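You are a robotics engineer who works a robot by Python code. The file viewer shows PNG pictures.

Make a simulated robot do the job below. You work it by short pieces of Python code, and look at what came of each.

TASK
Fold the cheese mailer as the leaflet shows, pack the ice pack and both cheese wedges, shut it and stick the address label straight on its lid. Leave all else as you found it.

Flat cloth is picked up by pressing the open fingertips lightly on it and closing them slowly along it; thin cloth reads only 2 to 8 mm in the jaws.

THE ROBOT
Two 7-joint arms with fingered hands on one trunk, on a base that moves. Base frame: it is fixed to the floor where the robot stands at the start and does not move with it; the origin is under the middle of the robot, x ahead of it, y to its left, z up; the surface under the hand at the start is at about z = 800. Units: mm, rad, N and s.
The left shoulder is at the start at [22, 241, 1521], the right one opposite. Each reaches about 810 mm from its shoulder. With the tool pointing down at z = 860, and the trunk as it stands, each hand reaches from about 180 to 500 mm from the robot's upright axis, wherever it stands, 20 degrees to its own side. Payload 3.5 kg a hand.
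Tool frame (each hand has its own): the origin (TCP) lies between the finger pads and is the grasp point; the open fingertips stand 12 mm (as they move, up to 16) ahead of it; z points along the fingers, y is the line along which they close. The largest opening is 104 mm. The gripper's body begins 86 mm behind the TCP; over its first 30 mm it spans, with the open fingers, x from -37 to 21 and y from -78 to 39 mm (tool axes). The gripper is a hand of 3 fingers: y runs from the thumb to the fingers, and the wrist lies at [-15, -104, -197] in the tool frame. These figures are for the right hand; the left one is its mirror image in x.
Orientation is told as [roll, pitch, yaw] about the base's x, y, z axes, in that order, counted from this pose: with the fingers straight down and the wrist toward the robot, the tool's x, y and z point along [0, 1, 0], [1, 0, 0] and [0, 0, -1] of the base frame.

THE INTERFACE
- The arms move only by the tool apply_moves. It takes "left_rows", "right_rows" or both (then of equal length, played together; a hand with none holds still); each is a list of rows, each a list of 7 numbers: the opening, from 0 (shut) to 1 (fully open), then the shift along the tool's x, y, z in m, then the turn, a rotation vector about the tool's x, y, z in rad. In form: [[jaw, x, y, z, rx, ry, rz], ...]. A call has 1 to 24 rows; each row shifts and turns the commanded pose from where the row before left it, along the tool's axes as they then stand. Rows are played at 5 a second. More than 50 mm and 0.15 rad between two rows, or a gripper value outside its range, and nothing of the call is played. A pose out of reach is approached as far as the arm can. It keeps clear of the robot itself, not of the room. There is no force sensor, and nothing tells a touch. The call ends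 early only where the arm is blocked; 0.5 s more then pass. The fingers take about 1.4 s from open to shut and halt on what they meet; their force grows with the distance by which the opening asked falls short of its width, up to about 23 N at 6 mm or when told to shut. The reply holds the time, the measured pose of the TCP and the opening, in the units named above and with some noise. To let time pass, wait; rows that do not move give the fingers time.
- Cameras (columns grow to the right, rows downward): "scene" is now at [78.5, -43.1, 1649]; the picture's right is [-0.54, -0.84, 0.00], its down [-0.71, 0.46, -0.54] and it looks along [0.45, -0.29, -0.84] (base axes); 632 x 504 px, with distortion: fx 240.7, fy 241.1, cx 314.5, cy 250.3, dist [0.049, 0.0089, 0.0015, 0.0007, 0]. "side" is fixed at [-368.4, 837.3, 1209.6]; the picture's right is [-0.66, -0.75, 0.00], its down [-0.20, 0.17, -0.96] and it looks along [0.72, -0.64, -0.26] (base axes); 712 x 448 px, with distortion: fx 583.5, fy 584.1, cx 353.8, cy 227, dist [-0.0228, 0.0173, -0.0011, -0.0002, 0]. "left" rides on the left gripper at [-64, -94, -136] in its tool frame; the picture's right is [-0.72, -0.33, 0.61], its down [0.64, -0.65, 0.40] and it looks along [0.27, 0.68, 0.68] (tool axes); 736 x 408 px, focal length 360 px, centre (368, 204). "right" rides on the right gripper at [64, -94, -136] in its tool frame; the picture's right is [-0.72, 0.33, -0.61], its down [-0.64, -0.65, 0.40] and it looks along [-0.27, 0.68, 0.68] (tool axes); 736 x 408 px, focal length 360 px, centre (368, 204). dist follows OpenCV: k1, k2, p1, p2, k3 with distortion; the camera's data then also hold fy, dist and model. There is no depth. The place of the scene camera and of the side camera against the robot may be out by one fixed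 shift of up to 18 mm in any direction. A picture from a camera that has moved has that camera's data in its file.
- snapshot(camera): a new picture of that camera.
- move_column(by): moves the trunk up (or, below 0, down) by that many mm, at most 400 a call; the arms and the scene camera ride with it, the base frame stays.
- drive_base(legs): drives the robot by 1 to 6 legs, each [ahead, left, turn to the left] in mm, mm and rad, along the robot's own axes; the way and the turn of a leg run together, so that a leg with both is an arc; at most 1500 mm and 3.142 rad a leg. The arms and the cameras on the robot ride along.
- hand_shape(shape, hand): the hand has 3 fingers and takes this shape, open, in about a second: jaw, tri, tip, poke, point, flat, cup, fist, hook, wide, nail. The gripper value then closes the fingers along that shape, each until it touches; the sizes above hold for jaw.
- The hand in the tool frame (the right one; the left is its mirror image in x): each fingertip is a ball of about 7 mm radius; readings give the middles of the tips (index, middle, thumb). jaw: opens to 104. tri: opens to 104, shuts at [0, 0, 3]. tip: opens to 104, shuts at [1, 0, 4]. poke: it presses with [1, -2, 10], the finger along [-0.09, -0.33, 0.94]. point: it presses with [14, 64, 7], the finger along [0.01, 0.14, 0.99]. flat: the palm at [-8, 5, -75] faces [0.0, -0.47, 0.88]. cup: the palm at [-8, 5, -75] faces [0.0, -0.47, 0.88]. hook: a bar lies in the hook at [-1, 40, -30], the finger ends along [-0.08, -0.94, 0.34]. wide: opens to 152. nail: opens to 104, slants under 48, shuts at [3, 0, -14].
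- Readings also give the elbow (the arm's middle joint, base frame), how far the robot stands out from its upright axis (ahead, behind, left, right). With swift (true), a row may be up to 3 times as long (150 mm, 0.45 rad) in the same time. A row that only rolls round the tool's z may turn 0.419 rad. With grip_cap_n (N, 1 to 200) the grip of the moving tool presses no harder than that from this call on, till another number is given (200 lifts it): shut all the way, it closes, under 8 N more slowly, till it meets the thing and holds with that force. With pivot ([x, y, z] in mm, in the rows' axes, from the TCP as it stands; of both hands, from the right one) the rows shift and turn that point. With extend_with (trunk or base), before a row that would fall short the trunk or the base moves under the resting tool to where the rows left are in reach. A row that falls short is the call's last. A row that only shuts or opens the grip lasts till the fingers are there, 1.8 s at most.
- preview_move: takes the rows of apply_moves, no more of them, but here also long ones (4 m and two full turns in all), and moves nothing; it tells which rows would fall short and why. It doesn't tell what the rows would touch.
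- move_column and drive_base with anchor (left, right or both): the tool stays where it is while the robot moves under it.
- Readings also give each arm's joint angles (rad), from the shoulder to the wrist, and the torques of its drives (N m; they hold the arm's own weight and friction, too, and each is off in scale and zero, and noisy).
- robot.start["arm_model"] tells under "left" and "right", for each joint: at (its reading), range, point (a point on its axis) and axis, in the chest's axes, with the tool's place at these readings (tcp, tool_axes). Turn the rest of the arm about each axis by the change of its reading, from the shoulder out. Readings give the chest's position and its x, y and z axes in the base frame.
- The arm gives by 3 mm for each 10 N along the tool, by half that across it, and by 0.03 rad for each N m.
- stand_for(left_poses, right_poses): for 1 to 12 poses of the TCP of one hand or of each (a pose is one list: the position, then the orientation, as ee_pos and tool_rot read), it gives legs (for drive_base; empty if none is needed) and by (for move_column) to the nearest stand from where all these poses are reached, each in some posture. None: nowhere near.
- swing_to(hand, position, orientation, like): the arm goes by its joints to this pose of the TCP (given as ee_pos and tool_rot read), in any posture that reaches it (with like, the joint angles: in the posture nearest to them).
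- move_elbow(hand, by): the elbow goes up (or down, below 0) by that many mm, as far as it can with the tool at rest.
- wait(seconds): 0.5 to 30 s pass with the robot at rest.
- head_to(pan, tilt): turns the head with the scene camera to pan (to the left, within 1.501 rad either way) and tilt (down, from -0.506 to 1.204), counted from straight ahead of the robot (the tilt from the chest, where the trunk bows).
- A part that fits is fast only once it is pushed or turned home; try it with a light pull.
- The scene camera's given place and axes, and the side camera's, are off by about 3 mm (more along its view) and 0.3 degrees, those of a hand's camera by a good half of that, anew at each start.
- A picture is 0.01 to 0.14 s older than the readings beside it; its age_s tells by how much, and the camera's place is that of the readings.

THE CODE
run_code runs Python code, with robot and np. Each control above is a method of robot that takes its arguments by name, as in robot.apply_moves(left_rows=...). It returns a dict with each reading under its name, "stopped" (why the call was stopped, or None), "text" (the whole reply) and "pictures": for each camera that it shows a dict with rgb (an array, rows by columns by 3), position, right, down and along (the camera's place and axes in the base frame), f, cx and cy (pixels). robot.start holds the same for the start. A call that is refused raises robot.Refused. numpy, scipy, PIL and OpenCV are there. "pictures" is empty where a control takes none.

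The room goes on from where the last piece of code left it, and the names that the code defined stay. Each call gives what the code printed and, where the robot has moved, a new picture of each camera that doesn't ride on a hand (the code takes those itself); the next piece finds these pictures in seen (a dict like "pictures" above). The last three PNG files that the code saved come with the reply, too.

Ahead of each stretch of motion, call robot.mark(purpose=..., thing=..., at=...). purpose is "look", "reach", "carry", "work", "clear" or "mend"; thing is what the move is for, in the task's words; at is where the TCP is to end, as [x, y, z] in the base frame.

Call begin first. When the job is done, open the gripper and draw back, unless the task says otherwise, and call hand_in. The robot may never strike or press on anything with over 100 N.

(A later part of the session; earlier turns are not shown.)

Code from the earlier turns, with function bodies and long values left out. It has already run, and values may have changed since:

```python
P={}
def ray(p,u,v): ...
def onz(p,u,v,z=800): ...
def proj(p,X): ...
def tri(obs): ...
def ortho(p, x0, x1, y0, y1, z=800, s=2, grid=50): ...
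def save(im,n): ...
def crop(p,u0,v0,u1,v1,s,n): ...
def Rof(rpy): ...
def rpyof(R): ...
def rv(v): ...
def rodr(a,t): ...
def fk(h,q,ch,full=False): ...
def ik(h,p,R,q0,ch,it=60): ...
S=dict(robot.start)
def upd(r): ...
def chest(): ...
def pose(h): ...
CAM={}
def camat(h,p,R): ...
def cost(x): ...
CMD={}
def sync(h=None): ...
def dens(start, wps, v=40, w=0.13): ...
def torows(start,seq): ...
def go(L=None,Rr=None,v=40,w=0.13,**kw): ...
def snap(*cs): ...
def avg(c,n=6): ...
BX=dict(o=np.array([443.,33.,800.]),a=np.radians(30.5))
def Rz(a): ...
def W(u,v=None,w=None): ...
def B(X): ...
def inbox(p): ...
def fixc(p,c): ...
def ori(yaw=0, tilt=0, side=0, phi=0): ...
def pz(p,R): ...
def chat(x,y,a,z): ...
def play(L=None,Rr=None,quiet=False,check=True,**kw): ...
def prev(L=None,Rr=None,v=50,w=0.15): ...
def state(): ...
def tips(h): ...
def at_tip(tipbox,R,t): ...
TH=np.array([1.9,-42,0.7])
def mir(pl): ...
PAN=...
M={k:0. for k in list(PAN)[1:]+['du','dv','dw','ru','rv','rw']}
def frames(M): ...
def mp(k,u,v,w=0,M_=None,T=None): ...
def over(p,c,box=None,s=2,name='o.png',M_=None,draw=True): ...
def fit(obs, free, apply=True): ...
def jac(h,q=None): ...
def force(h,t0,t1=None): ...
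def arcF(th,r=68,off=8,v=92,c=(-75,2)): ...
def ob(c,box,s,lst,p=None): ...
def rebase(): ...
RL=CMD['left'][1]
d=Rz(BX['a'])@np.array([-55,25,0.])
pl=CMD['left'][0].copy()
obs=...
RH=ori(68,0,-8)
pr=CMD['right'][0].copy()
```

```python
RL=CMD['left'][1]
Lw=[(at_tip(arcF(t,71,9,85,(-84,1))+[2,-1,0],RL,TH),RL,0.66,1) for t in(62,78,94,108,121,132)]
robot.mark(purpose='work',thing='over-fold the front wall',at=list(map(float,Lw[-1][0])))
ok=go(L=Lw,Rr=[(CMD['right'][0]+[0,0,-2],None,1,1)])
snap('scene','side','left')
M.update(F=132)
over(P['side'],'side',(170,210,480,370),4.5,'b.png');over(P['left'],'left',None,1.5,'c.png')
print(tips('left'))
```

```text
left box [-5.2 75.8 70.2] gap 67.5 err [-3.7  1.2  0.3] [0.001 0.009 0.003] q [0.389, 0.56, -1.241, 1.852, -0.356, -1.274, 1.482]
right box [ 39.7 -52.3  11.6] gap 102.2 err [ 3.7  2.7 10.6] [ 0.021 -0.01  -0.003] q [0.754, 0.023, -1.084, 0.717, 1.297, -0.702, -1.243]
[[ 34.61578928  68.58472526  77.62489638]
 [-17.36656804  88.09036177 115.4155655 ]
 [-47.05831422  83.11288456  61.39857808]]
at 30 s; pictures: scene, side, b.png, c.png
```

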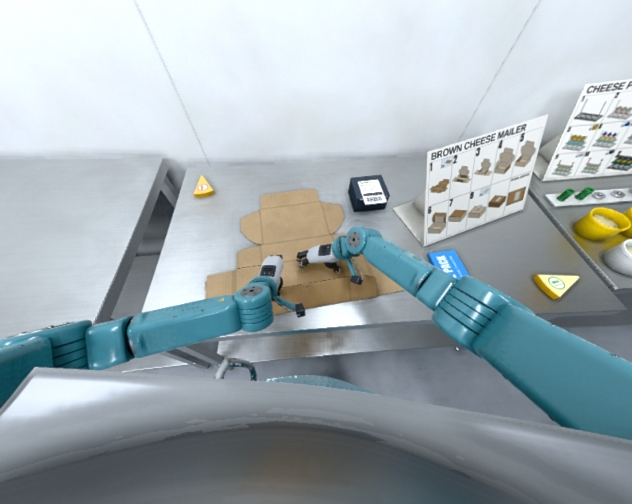

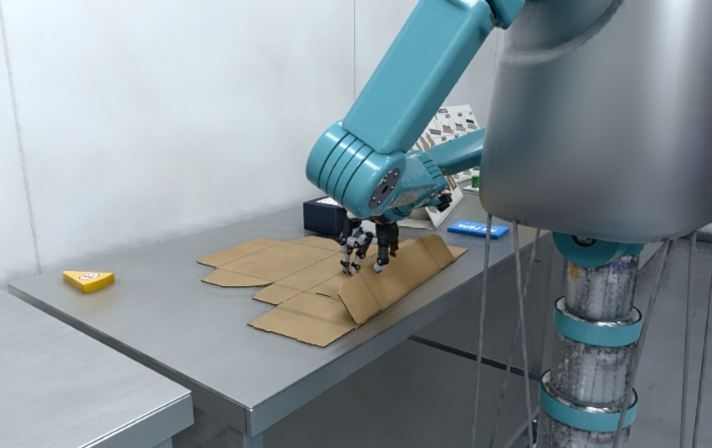

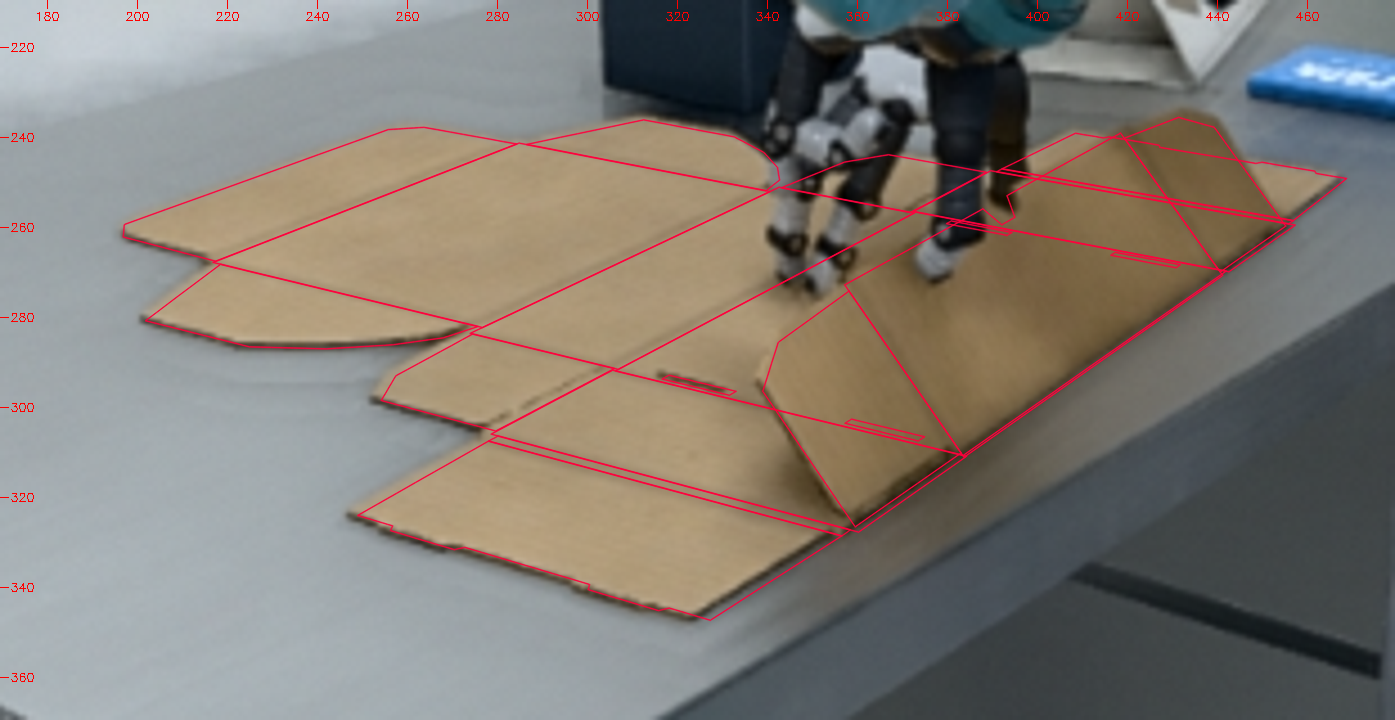

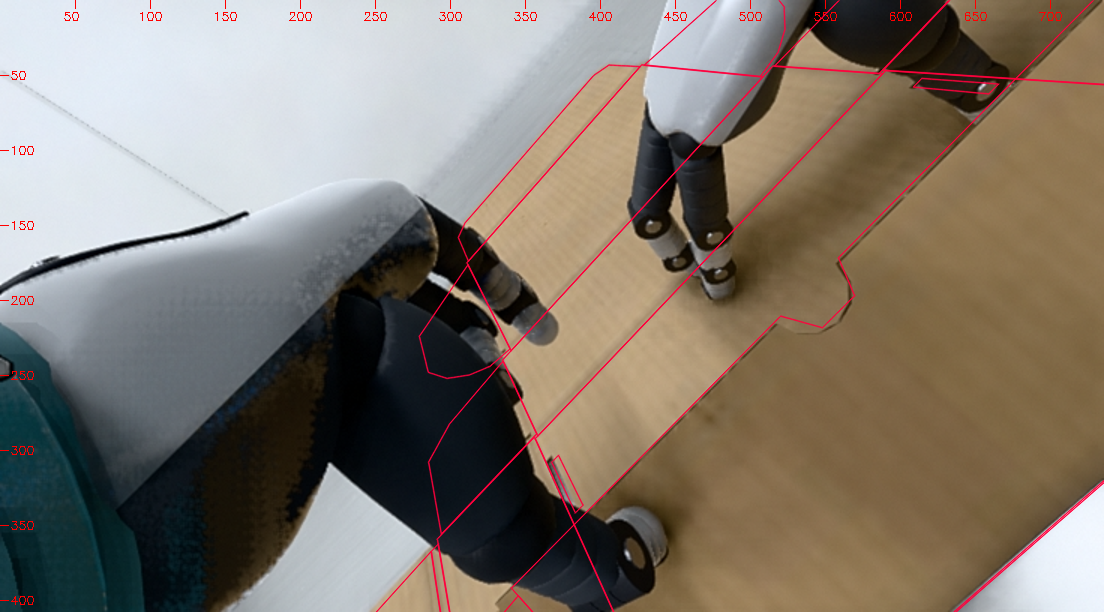

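```python
Lw=[(at_tip(arcF(t,r,9,85,(-82,1)),RL,TH),RL,0.66,1) for t,r in((112,73),(94,75),(76,77))]
robot.mark(purpose='clear',thing='front wall',at=list(map(float,Lw[-1][0])))
ok=go(L=Lw)
snap('scene','side','left')
M.update(F=90,du=2,rw=-0.3)
over(P['side'],'side',(170,210,480,370),4.5,'b.png');over(P['left'],'left',None,1.5,'c.png')
```

```text
left box [-69.5  75.4  83.3] gap 69.3 err [ 0.2 -0.2 -0.4] [0.001 0.005 0.003] q [0.286, 0.559, -1.304, 2.016, -0.485, -1.435, 1.501]
right box [ 41.  -49.3  12.4] gap 94.6 err [ 5.   5.7 11.4] [ 0.026 -0.01  -0.003] q [0.754, 0.023, -1.082, 0.726, 1.3, -0.703, -1.239]
at 32 s; pictures: scene, side, b.png, c.png
```

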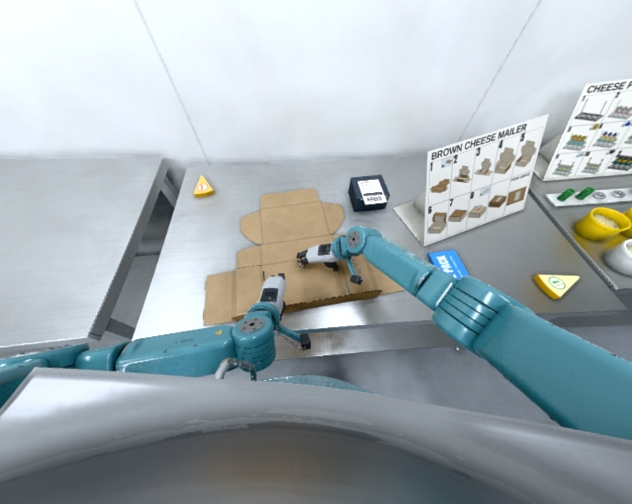

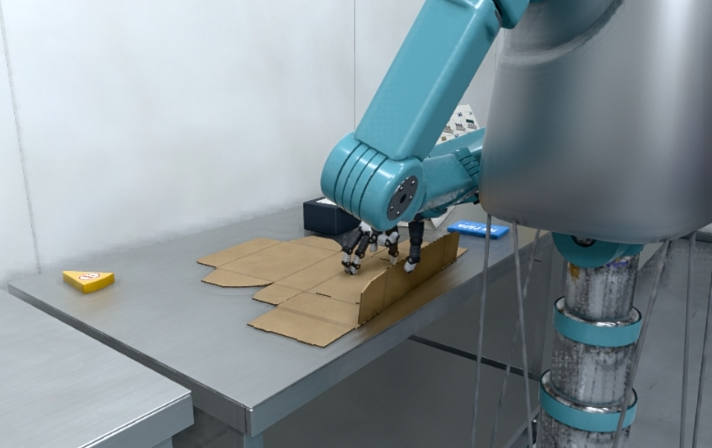

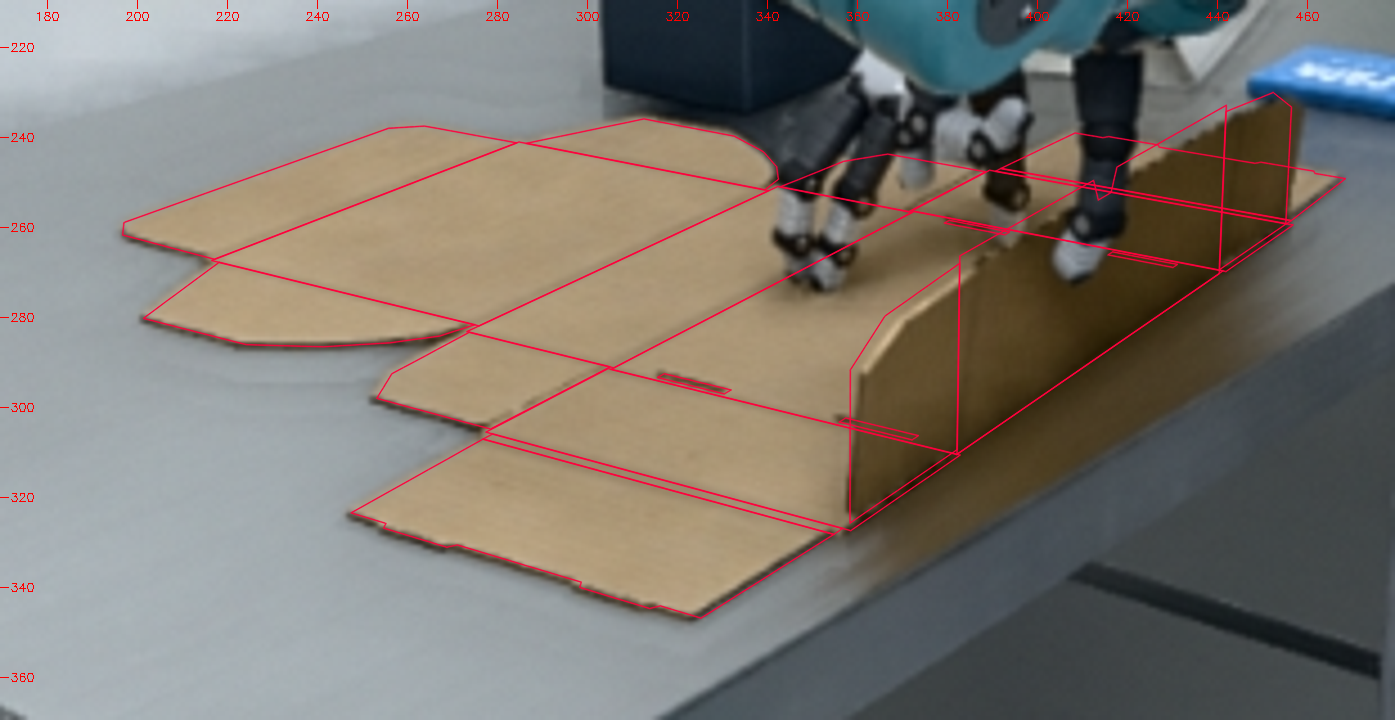

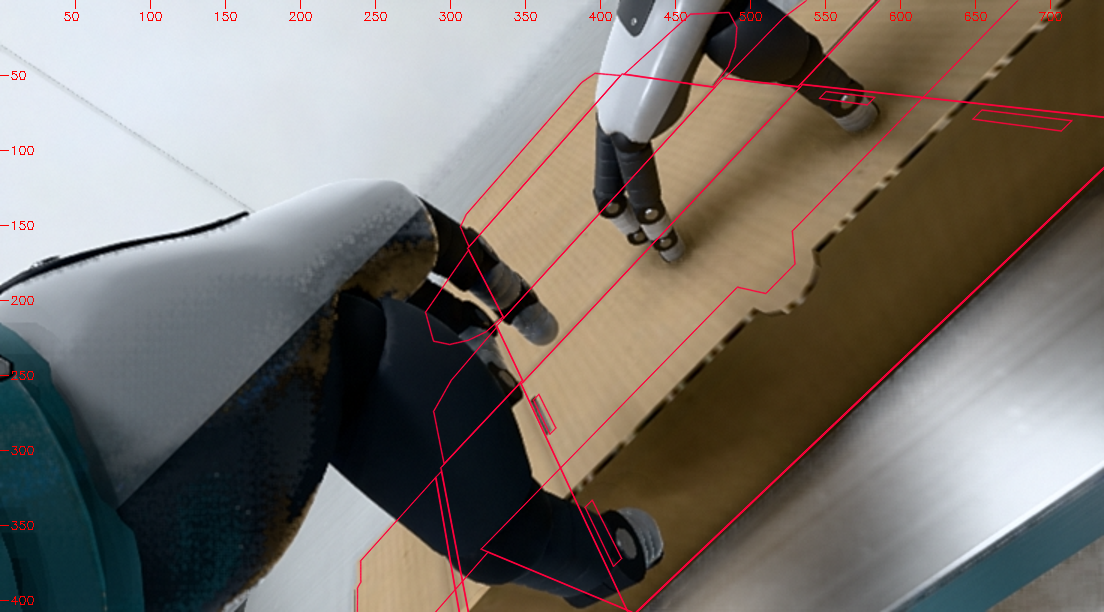

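```python
rebase()
Lw=[(at_tip(arcF(t,71,9,85,(-84,1))+[3,-1,0],RL,TH),RL,0.66,1) for t in(100,122,139,139)]
robot.mark(purpose='work',thing='over-fold the front wall',at=list(map(float,Lw[-1][0])))
ok=go(L=Lw,quiet=True);print(tips('left'))
Lw=[(at_tip(arcF(t,r,9,85,(-84,1)),RL,TH),RL,0.66,1) for t,r in((118,73),(98,76),(82,80))]+[(at_tip([-100,100,118],RL,TH),RL,0.55,1)]
robot.mark(purpose='clear',thing='front wall',at=list(map(float,Lw[-1][0])))
ok=go(L=Lw,v=45)
snap('scene','side','left','right')
M.update(F=88)
over(P['side'],'side',(170,210,480,370),4.5,'b.png');over(P['left'],'left',None,1.5,'c.png');save(P['right']['rgb'],'r.png')
print(S['left_fingertips'],S['left_finger_gap'])
```

```text
[423.6102281   61.34216436 800.        ] 16.27691629885754
[[ 44.55388735  67.96028252  72.52254655]
 [ -7.38154686  87.05604807 110.5860778 ]
 [-39.18830995  82.34849606  56.19086867]]
left box [-59.7  89.8 128.1] gap 63.6 err [ 0.5 -1.  -0. ] [0.002 0.005 0.008] q [0.312, 0.637, -1.246, 2.182, -0.405, -1.504, 1.422]
right box [ 40.  -50.9  13.7] gap 91.7 err [ 5.7  3.9 12.7] [ 0.023 -0.006 -0.001] q [0.759, 0.016, -1.079, 0.709, 1.307, -0.709, -1.253]
[[-0.5, 35.9, -4.5], [8.6, -3.7, -47.9], [-0.4, -39.3, -0.5]] 63.6
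at 35 s; pictures: scene, side, b.png, c.png, r.png
```

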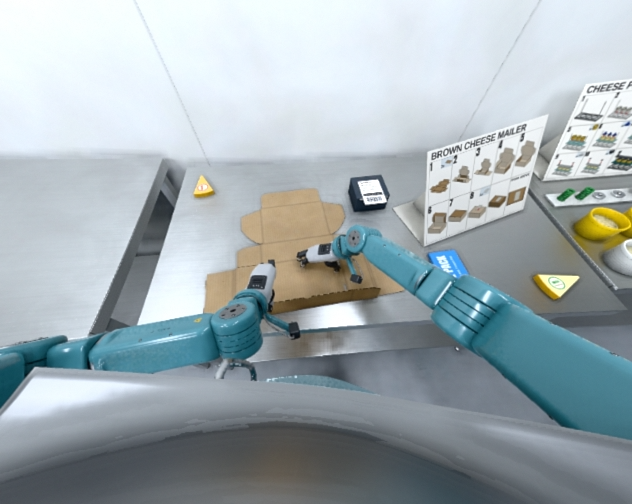

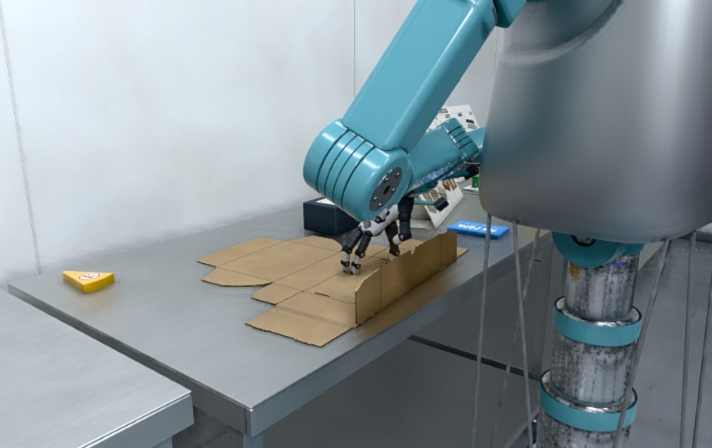

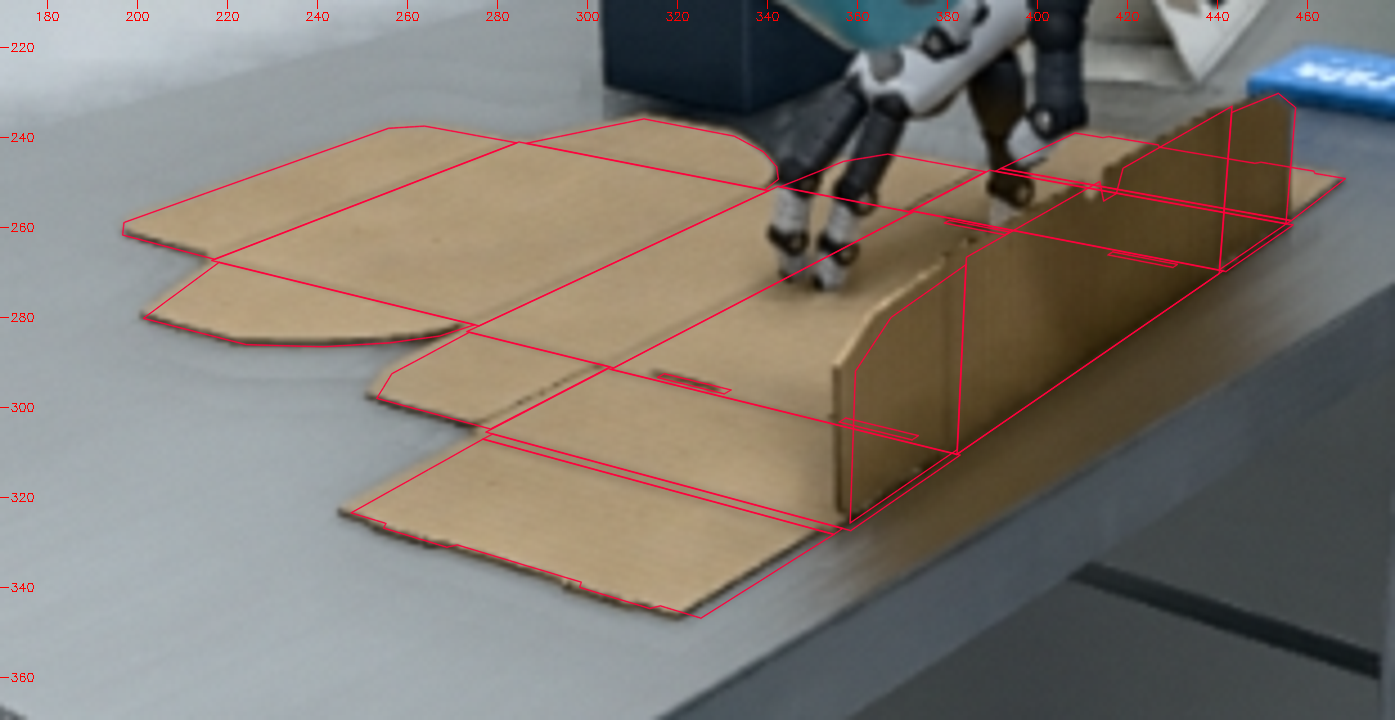

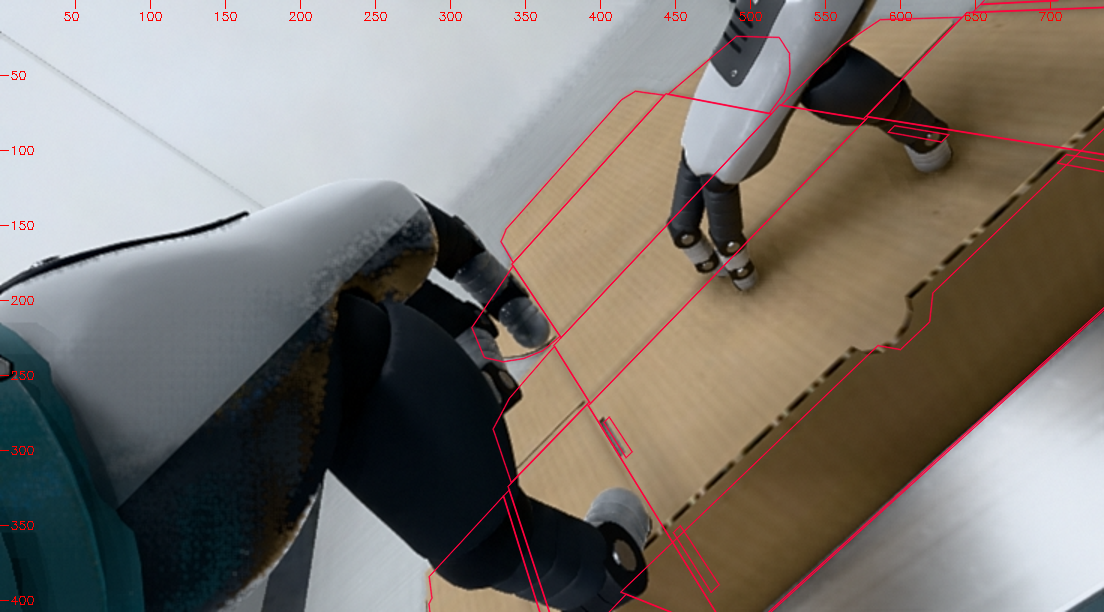

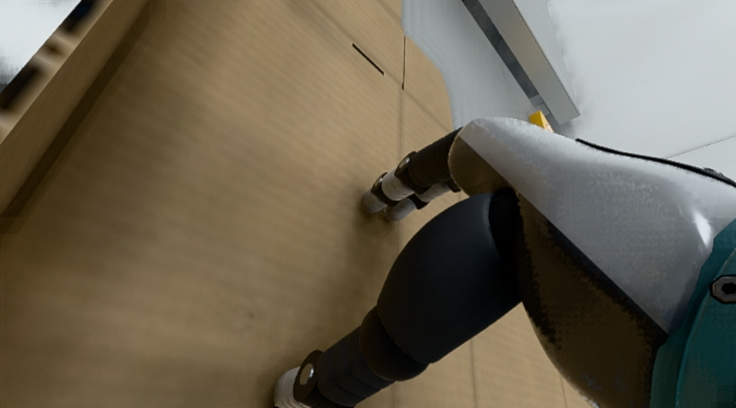

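```python
M.update(F=91,du=1.8,rw=-0.5);rebase()
def chs(dz,x=None,y=None,a=None):
    c,R=chest();b=0.21e-3*(-dz)
    return (c+np.array([0.08*-dz,0,dz]),R@rv([0,b,0]))
def arcB(th,r,v,off=9):
    t=np.radians(th);return np.array([84+r*np.cos(t)+off*np.sin(t),v,1+r*np.sin(t)-off*np.cos(t)])
seq=[(np.array([190,168,8.]),ori(-48,10)),(arcB(15,105,150),ori(-60,35,0,15)),(arcB(30,92,130),ori(-80,55,0,30)),(arcB(60,80,115),ori(-100,75,0,60)),(arcB(90,74,112),ori(-105,85,0,85)),(arcB(135,72,112),ori(-105,85,0,100))]
for dz in(-100,-160,-220):
    ch=chs(dz);q=np.array(S['left_joint angles']);print(dz)
    st=[CMD['left'][0]+[0,0,dz],CMD['left'][1],0.6]
    for t,R in seq:
        p=at_tip(t,R,TH)
        for a in dens(st,[(p,R,0.6)],30,0.1): q,e,ea=ik('left',a[0],a[1],q,ch)
        st=[p,R,0.6];f=fk('left',q,ch,True)
        print('  ',np.round(t),round(e),round(ea,2),np.round(q,2),'wrist',np.round(B(f[2][5])),'elbow',np.round(B(f[2][3])),'cam',np.round(B(camat('left',p,R)['position'])))
    q=np.array(S['right_joint angles']);st=[CMD['right'][0],CMD['right'][1],1]
    for a in dens(st,[(W(0,-40,10),ori(90,-2,-33),1)],30,0.1): q,e,ea=ik('right',a[0],a[1],q,ch)
    f=fk('right',q,ch,True);print('  R',round(e),round(ea,2),np.round(q,2),'wrist',np.round(B(f[2][5])),'elbow',np.round(B(f[2][3])))
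```

```text
[425.33808103  61.84666835 800.        ] 15.77691629885754
-100
   [190. 168.   8.] 0 0.0 [ 1.54  0.53 -2.52  1.1   1.27  0.2   0.66] wrist [136. 248. 192.] elbow [-27. 337. 402.] cam [ 90. 178. 133.]
   [188. 150.  19.] 0 0.0 [ 1.2   0.74 -2.11  1.12  1.23  0.74  0.02] wrist [ 87. 299. 123.] elbow [-66. 396. 337.] cam [ 52. 220.  68.]
   [168. 130.  39.] 0 0.0 [ 1.05  0.51 -2.18  0.54  0.91  1.46  0.14] wrist [118. 327.  83.] elbow [-73. 339. 286.] cam [ 72. 257.  25.]
   [132. 115.  66.] 7 0.04 [ 1.06  0.42 -2.13  0.31  0.45  1.83 -0.2 ] wrist [152. 318. 113.] elbow [-69. 310. 284.] cam [124. 269.  23.]
   [ 93. 112.  75.] 11 0.05 [ 1.02  0.31 -1.93  0.1  -0.    1.97 -0.56] wrist [160. 302. 123.] elbow [-74. 277. 274.] cam [130. 264.  43.]
   [ 39. 112.  58.] 34 0.18 [ 0.87  0.28 -0.47  0.1  -1.49  1.97 -0.83] wrist [128. 302.  80.] elbow [-79. 281. 267.] cam [ 83. 264.  37.]
  R 0 0.0 [ 0.74  0.4  -1.27  1.6   0.88 -0.68 -1.01] wrist [ -95. -138.  187.] elbow [-296. -328.  232.]
-160
   [190. 168.   8.] 0 0.0 [ 1.21  0.83 -1.55  1.32  1.41 -0.39 -0.08] wrist [136. 248. 192.] elbow [-64. 415. 296.] cam [ 90. 178. 133.]
   [188. 150.  19.] 0 0.0 [ 0.44  0.7  -0.52  1.39  2.19 -0.45 -1.71] wrist [ 86. 299. 123.] elbow [-160.  422.  176.] cam [ 52. 220.  68.]
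   [168. 130.  39.] 0 0.0 [ 0.5   0.52 -0.32  1.02  2.38 -1.23 -2.34] wrist [118. 327.  83.] elbow [-146.  376.  160.] cam [ 72. 257.  25.]
   [132. 115.  66.] 0 0.0 [ 0.74  0.49 -0.45  0.76  2.24 -1.8  -2.83] wrist [164. 317. 104.] elbow [-99. 350. 192.] cam [124. 269.  23.]
   [ 93. 112.  75.] 2 0.01 [ 0.55  0.39 -0.08  1.12  1.78 -1.98 -2.95] wrist [141. 304. 139.] elbow [-136.  342.  156.] cam [130. 264.  43.]
   [ 39. 112.  58.] 16 0.15 [ 0.25  0.32  0.1   1.53  1.61 -1.98 -2.95] wrist [ 63. 310. 133.] elbow [-214.  349.  115.] cam [ 83. 264.  37.]
  R 0 0.0 [ 0.82  0.45 -1.24  1.79  0.86 -0.82 -0.88] wrist [ -95. -138.  187.] elbow [-283. -345.  189.]
-220
   [190. 168.   8.] 0 0.0 [ 1.17  0.9  -1.3   1.48  1.29 -0.61 -0.01] wrist [135. 248. 192.] elbow [-69. 433. 239.] cam [ 90. 178. 133.]
   [188. 150.  19.] 0 0.0 [ 0.54  0.87 -0.64  1.58  2.13 -0.33 -1.44] wrist [ 86. 299. 123.] elbow [-144.  455.  155.] cam [ 52. 220.  68.]
   [168. 130.  39.] 0 0.0 [ 0.47  0.62 -0.3   1.29  2.39 -1.1  -2.17] wrist [118. 327.  83.] elbow [-150.  404.  109.] cam [ 72. 257.  25.]
   [132. 115.  66.] 0 0.0 [ 0.69  0.58 -0.39  1.07  2.31 -1.7  -2.61] wrist [164. 317. 104.] elbow [-107.  380.  132.] cam [124. 269.  23.]
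   [ 93. 112.  75.] 0 0.0 [ 0.63  0.66 -0.41  1.31  2.17 -1.75 -2.87] wrist [143. 304. 136.] elbow [-119.  401.  133.] cam [130. 264.  43.]
   [ 39. 112.  58.] 0 0.0 [ 0.31  0.54 -0.09  1.66  1.86 -1.77 -2.95] wrist [ 72. 304. 130.] elbow [-187.  399.   83.] cam [ 83. 264.  37.]
  R 0 0.0 [ 0.93  0.48 -1.21  1.93  0.9  -0.95 -0.76] wrist [ -95. -138.  187.] elbow [-264. -358.  152.]
at 35 s; pictures: none, as the robot has not moved
```

```python
def seg(a,b,ra,rb,name,out,n=None):
    a=np.array(a,float);b=np.array(b,float);n=n or max(2,int(np.linalg.norm(b-a)/(0.7*min(ra,rb)))+1)
    for t in np.linspace(0,1,n): out.append((name,a+(b-a)*t,ra+(rb-ra)*t))
_HC={}
def hand(h,shape,j):
    key=(h,shape,round(j,2))
    if key in _HC:return _HC[key]
    o=[];g=52*j+7
    if shape=='nail': g=(41 if j>=0.55 else 41-62*(0.55-j)) if j<0.66 else g
    zt=3 if shape=='jaw' or j>0.6 else -3
    sl=8 if shape=='jaw' or j>0.6 else 13
    fx=[('idx',6),('mid',-11)] if shape=='jaw' else [('idx',0)]
    for nm,x in fx:
        tip=[x,g,zt];dip=[x,g+sl,zt-17];pip=[x,0.7*g+24,-37];mcp=[x*1.2,34,-72]
        o.append((nm+'tip',np.array(tip,float),7));seg(np.add(tip,dip)/2,dip,7,8.5,nm,o);seg(dip,pip,8.5,9,nm,o);seg(pip,mcp,9,10,nm,o)
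    if shape=='nail':
        seg([-11,34,-72],[-11,38,-32],10,9,'curl',o);seg([-11,38,-32],[-10,12,-30],9,8,'curl',o);seg([-10,12,-30],[-9,-4,-47],8,7,'curl',o)
    tip=[0,-g,zt-1];ip=[0,-g-sl,zt-19];mc=[0,-(0.55*g+27),-52]
    o.append(('thtip',np.array(tip,float),7));seg(np.add(tip,ip)/2,ip,7.5,9.5,'th',o);seg(ip,mc,9.5,12,'th',o);seg(mc,[0,-45,-92],13,21,'th',o)
    for x in(4,-14):seg([x,24,-85],[x-6,-55,-135],17,24,'palm',o)
    seg([-14,-70,-152],[-15,-104,-197],35,48,'wrist',o)
    seg([10,-95,-165],[64,-94,-136],8,8,'cam',o);o.append(('cam',np.array([64,-94,-136.]),21))
    nm=np.array([a for a,b,c in o]);X=np.array([b for a,b,c in o]);r=np.array([c for a,b,c in o],float)
    if h=='left':X=X*[-1,1,1]
    _HC[key]=(nm,X,r);return _HC[key]
def dpoly(X,poly):
    Pn=np.array(poly,float);A=Pn;Bn=np.roll(Pn,-1,0);d=Bn-A
    t=np.clip(((X[:,None,:2]-A)*d).sum(2)/(d*d).sum(1),0,1)
    e=np.linalg.norm(X[:,None,:2]-A-t[...,None]*d,axis=2).min(1)
    y=X[:,1:2];x=X[:,0:1]
    with np.errstate(divide='ignore',invalid='ignore'):
        cr=((A[:,1]>y)!=(Bn[:,1]>y))&(x<A[:,0]+(y-A[:,1])*d[:,0]/d[:,1])
    e[cr.sum(1)%2==1]=0
    return np.hypot(e,X[:,2])-1
def balls(h,p,R,j,shape):
    nm,X,r=hand(h,shape,j);return nm,B(p+X@R.T),r
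def clear(h,p,R,j,shape,m=None,other=None,lim=8,ret=False):
    nm,X,r=balls(h,p,R,j,shape);T=frames(m or M);D={}
    for k,v in PAN.items():
        Rk,tk=T[k];D[k]=dpoly((X-tk)@Rk,v[3])-r
    D['table']=X[:,2]-r
    if other is not None:
        n2,X2,r2=balls(*other);D['other']=(np.linalg.norm(X[:,None]-X2,axis=2)-r2).min(1)-r
    if ret:return nm,D
    out={}
    for k,d in D.items():
        for n in set(nm[d<(lim if k!='other' else 25)]): out[f'{n}-{k}']=int(round(d[nm==n].min()))
    return dict(sorted(out.items(),key=lambda a:a[1]))
def Mm(**k):
    m=dict(M);m.update(k);return m
def inpanel(k,m,Rflat): return Rz(BX['a'])@frames(m)[k][0]@Rz(-BX['a'])@Rflat
P2=(W(0,-40,10),ori(90,-2,-33),1)
print('holder',clear('right',*P2,'jaw'),[clear('right',*P2,'jaw',Mm(B=b),lim=0) for b in(120,130,138)])
TN=np.array([0,-30,-4.])
for th,al,tl,fr in[(0,0,12,1),(10,18,22,.8),(20,29,30,.8),(30,38,35,.8),(40,45,35,.8)]:
    m=Mm(B=th,DL=al);R=inpanel('DL',Mm(B=th*fr,DL=al*fr),ori(-42,tl));t=mp('DL',181,152,5,m);p=at_tip(t,R,TN)
    print(th,np.round(t),clear('left',p,R,0.42,'nail',m,('right',*P2,'jaw')),np.round(ik('left',p,R,S['left_joint angles'],chs(-130),150)[0],2))
```

```text
holder {'idxtip-base': -7, 'idxtip-table': -5, 'idx-base': 0, 'thtip-base': 1, 'midtip-base': 2, 'idx-table': 2, 'thtip-table': 3, 'midtip-table': 4, 'palm-F': 7} [{'idxtip-base': -7, 'idxtip-table': -5}, {'wrist-lid': -21, 'wrist-DR': -21, 'wrist-T': -19, 'idxtip-base': -7, 'idxtip-table': -5, 'palm-lid': -4}, {'wrist-lid': -31, 'wrist-DR': -31, 'wrist-T': -26, 'palm-lid': -23, 'idxtip-base': -7, 'idxtip-table': -5}]
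0 [181. 152.   6.] {'thtip-DL': -2, 'thtip-table': -2, 'th-table': 5} [ 1.12  0.81 -1.58  1.34  0.9  -0.29  0.47]
10 [177. 149.  33.] {'thtip-DL': -2} [ 0.9   0.84 -1.29  1.6   0.2  -0.55  0.75]
20 [168. 145.  55.] {'thtip-DL': -2, 'th-DL': 8} [ 0.8   0.86 -1.26  1.75 -0.23 -0.67  0.92]
30 [155. 141.  72.] {'thtip-DL': -3, 'th-DL': 7} [ 0.77  0.86 -1.31  1.85 -0.53 -0.82  0.99]
40 [140. 138.  86.] {'thtip-DL': -3, 'th-DL': 7} [ 0.77  0.82 -1.39  1.9  -0.67 -1.03  0.94]
at 35 s; pictures: none, as the robot has not moved
```

```python
RN=ori(-42,12);RH=ori(90,2.3,-33)
pl=at_tip([175,158,45],RN,TN)
robot.mark(purpose='reach',thing='lid side flap edge, to raise the back wall',at=list(map(float,pl)))
pr=CMD['right'][0].copy()
ok=go(L=[(W(40,125,125),ori(-25,12),0.45),(pl,RN,0.42,5)],Rr=[(pr+[0,0,24],None,1,2),(W(0,-40,30),RH,1,6)],v=42,w=0.14)
if ok:
    r=upd(robot.move_column(by=-120,anchor='both'));print(r['stopped'],S['chest position'],S['chest axes']);state()
    print(S['left_fingertips'],S['left_finger_gap'],tips('left'),tips('right'),S['right_joint torques'],S['left_joint torques'])
    avg('side',4);avg('left',3);snap('scene')
    over(P['side'],'side',(170,210,480,370),4.5,'b.png');over(P['left'],'left',(250,100,600,408),3.5,'c.png')
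```

```text
left box [195.4 137.8  44.6] gap 42.7 err [-2.   0.  -2.7] [-0.     0.006  0.002] q [1.065, 0.59, -1.848, 0.941, 0.698, 0.017, 0.799]
right box [ -0.6 -40.1  31.2] gap 95.4 err [-0.6 -0.1  1.2] [ 0.001 -0.002 -0.001] q [0.611, 0.298, -1.218, 1.243, 1.23, -0.48, -1.515]
None [38.3, 0.1, 1234.7] [[0.9944, 0.0, -0.1057], [0.0, 1.0, 0.0], [0.1057, 0.0, 0.9944]]
left box [195.4 138.   44.8] gap 42.7 err [-2.1  0.2 -2.5] [-0.     0.006  0.002] q [1.34, 0.897, -1.806, 1.524, 0.681, -0.3, 0.826]
right box [ -0.6 -39.3  32.7] gap 95.4 err [-0.6  0.7  2.7] [ 0.004 -0.003 -0.003] q [0.691, 0.442, -1.112, 1.761, 0.895, -0.782, -1.03]
[[-1.0, 28.7, -14.2], [9.0, -4.4, -47.7], [-0.8, -29.7, -15.0]] 42.7 [[213.50714223 120.49512538  64.52270042]
 [191.0483832  154.16723567  90.59285829]
 [170.919434   158.90686522  53.47438154]] [[ -5.42528315  19.31547501  30.40091181]
 [ 10.69581578  19.43346784  38.10780788]
 [ -0.5543665  -98.84927769  28.99542567]] [8.64, -0.98, 4.47, 4.17, 0.35, 0.61, -0.01] [13.29, 1.27, 6.34, 0.03, -0.09, 0.78, 0.13]
at 41 s; pictures: scene, side, b.png, c.png
```

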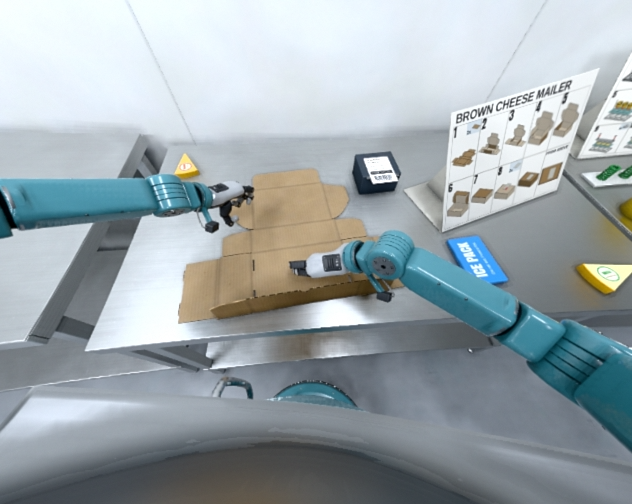

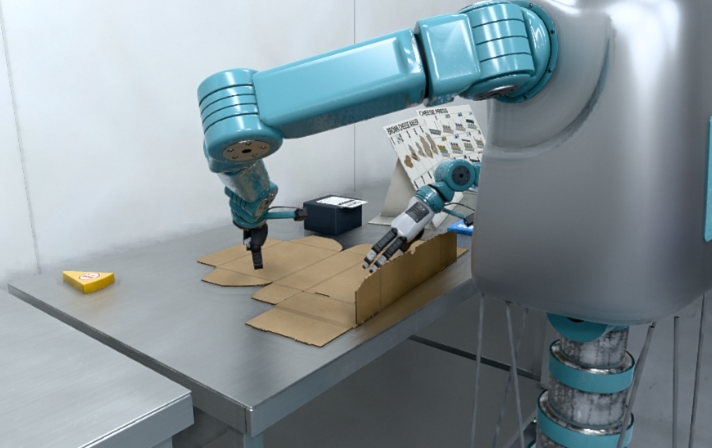

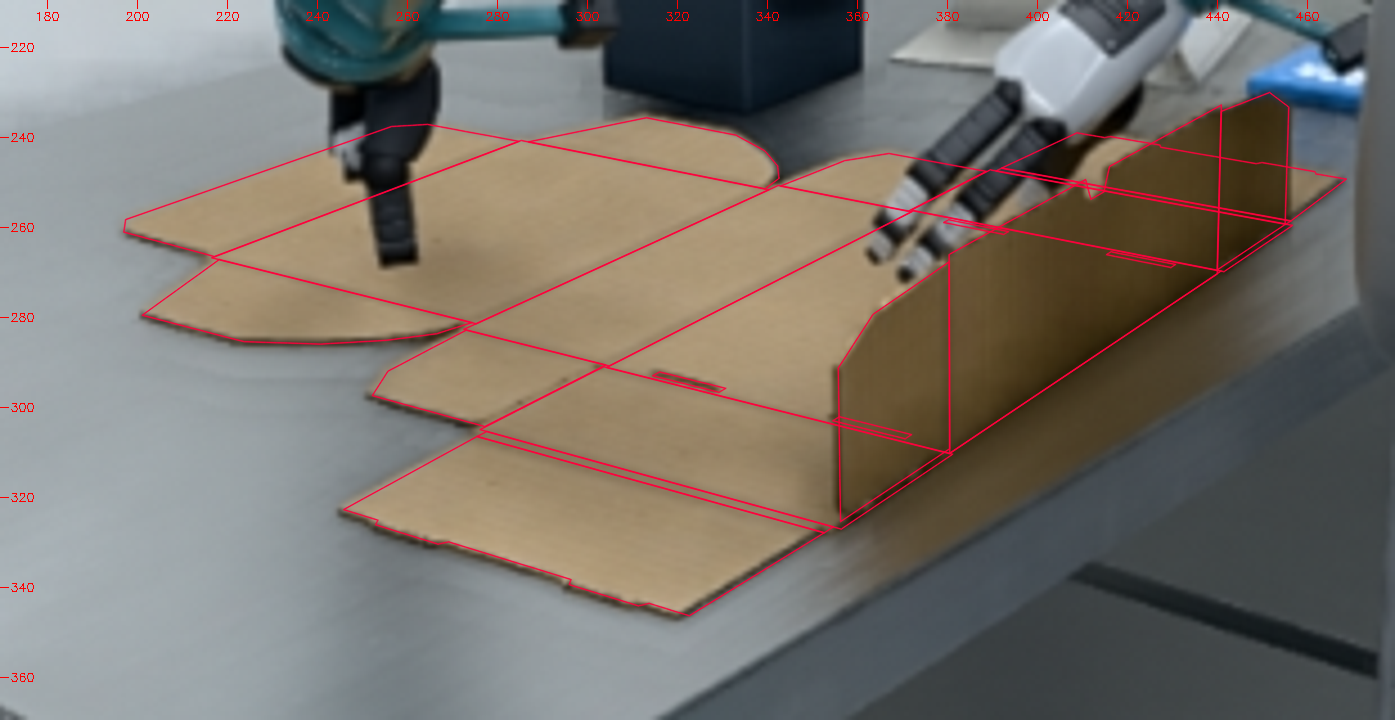

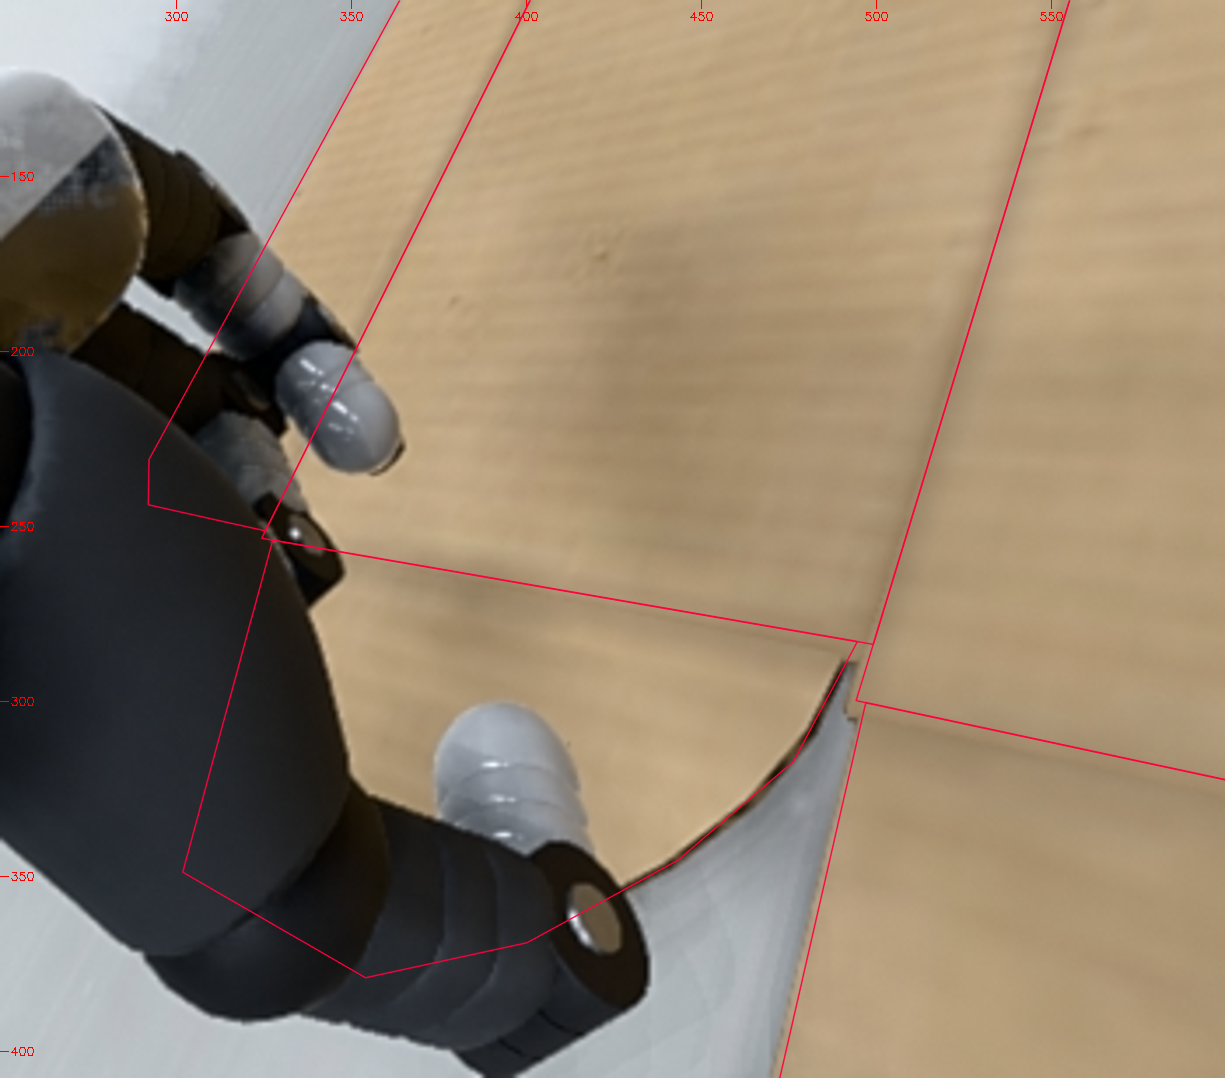

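```python
def toolpt(h,u,v,x):
    t,C=CAM[h];d=C@np.array([(u-368)/360.4,(v-204)/360.4,1]);return t+d*(x-t[0])/d[0]
def toolpx(h,X):
    t,C=CAM[h];c=C.T@(np.array(X)-t);return np.round([368+360.4*c[0]/c[2],204+360.4*c[1]/c[2]],1),round(c[2])
for x in(-8,-10,-12): print(x,'IP .42',toolpt('left',419.5,362,x),'IP .66',toolpt('left',422,369,x),'IP .55',toolpt('left',414,369,x))
print(toolpx('left',[-0.8,-29.7,-15]),toolpx('left',[-1,28.7,-14.2]))
print('idx nail',toolpt('left',363,231,-1),'idx tip',toolpt('left',351,221,-1),toolpt('left',341,210,-1),'thumb tip',toolpt('left',394,320,-1))
crop(P['scene'],190,170,280,240,12,'a.png');crop(P['side'],230,230,290,290,14,'b.png')
```

```text
-8 IP .42 [ -8.         -48.18399963 -13.50051929] IP .66 [ -8.         -50.81717126 -13.95100186] IP .55 [ -8.         -51.38285199 -19.72968912]
-10 IP .42 [-10.         -49.75537416 -17.71972979] IP .66 [-10.         -52.29710585 -18.15456882] IP .55 [-10.         -52.84314266 -23.73258446]
-12 IP .42 [-12.         -51.32674868 -21.93894028] IP .66 [-12.         -53.77704043 -22.35813579] IP .55 [-12.         -54.30343332 -27.7354798 ]
(array([384. , 326.5]), 142) (array([344.3, 224.6]), 183)
idx nail [-1.         32.75446076  3.05333454] idx tip [-1.         36.0038423  -5.65134073] [ -1.          41.42617847 -11.50713563] thumb tip [ -1.        -24.7373383  -4.9556189]
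at 41 s; pictures: a.png, b.png
```

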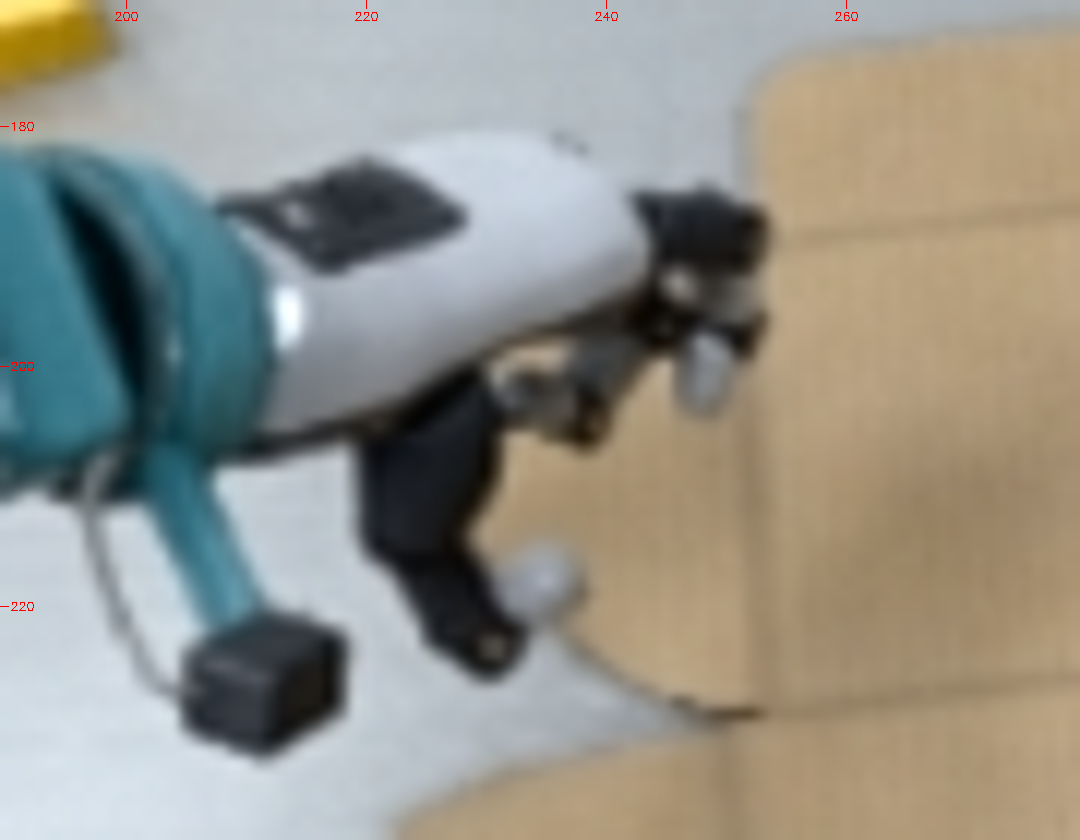

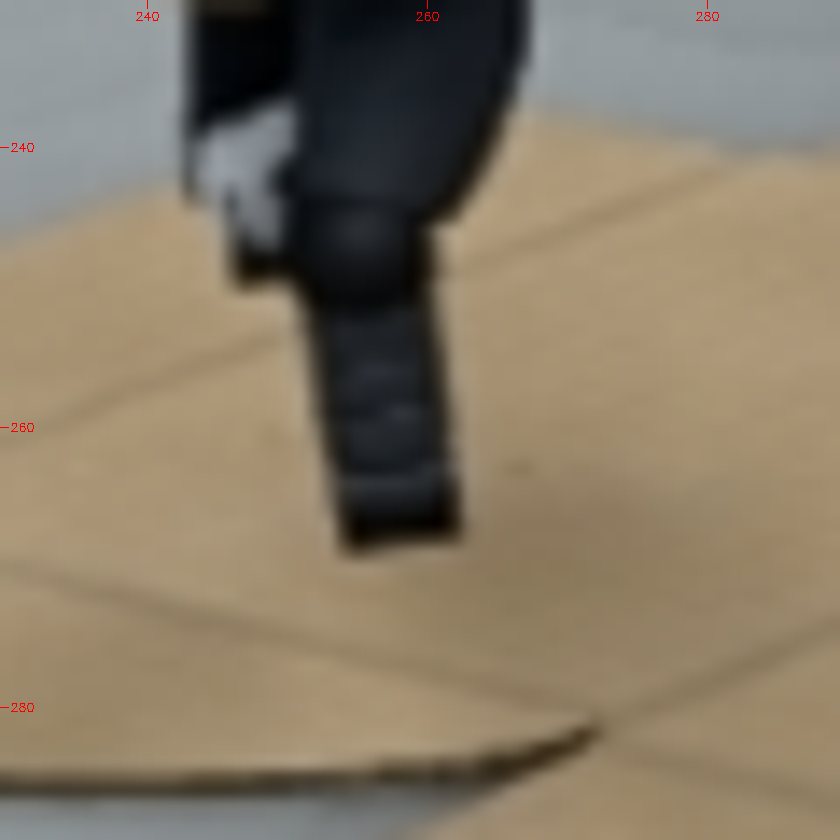

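```python
print(S['right_fingertips'])
tR=list(S['right_joint torques'])
RN=ori(-42,8);TN=np.array([-0.8,-34,-6.])
robot.mark(purpose='reach',thing='lid side flap edge; hold the base',at=list(map(float,at_tip([176,159,20],RN,TN))))
ok=go(L=[(at_tip([176,159,22],RN,TN),RN,0.52,3),(None,None,0.52,1)],Rr=[(W(0,-40,14),RH,1,2),(W(2,-40,5),RH,1,2)])
print(S['left_fingertips'],S['left_finger_gap'],tips('left'),tips('right'),S['right_fingertips'],force('right',tR),S['left_joint torques'])
avg('left',3);snap('scene')
over(P['left'],'left',(300,180,560,408),4.5,'c.png');crop(P['scene'],190,180,280,250,12,'a.png')
print(toolpx('left',S['left_fingertips'][2]))
```

```text
[[6.8, 58.4, 1.3], [-10.9, 58.9, 3.7], [0.4, -59.7, 1.1]]
left box [201.9 136.1  20.2] gap 54.1 err [-0.3 -0.4 -0.6] [0.006 0.001 0.002] q [1.382, 0.803, -1.918, 1.398, 0.819, -0.269, 0.754]
right box [  1.9 -38.1  11.4] gap 95.1 err [-0.1  1.9  6.4] [ 0.001 -0.008 -0.003] q [0.675, 0.422, -1.129, 1.698, 0.89, -0.733, -1.068]
[[0.1, 34.1, -8.7], [9.0, -4.4, -47.7], [0.1, -34.5, -10.4]] 54.1 [[226.17458384 114.3588639   33.44337101]
 [199.65883768 149.84916749  66.90698642]
 [175.41206967 159.90010662  25.82678604]] [[ -2.89572109  20.46773922   8.84687062]
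 [ 13.1945684   20.61414379  16.61740147]
 [  2.79066827 -99.43935183   8.7798603 ]] [[6.8, 58.4, 1.3], [-10.9, 58.9, 3.7], [-0.8, -61.4, 0.8]] (array([-2.5,  0.4,  8.9]), array([ 0.31,  0.02, -0.31, -0.03,  0.04, -0.09,  0.11])) [15.15, 0.93, 5.71, -0.32, 0.06, 0.74, 0.08]
(array([393.4, 340.5]), 142)
at 44 s; pictures: scene, side, c.png, a.png
```

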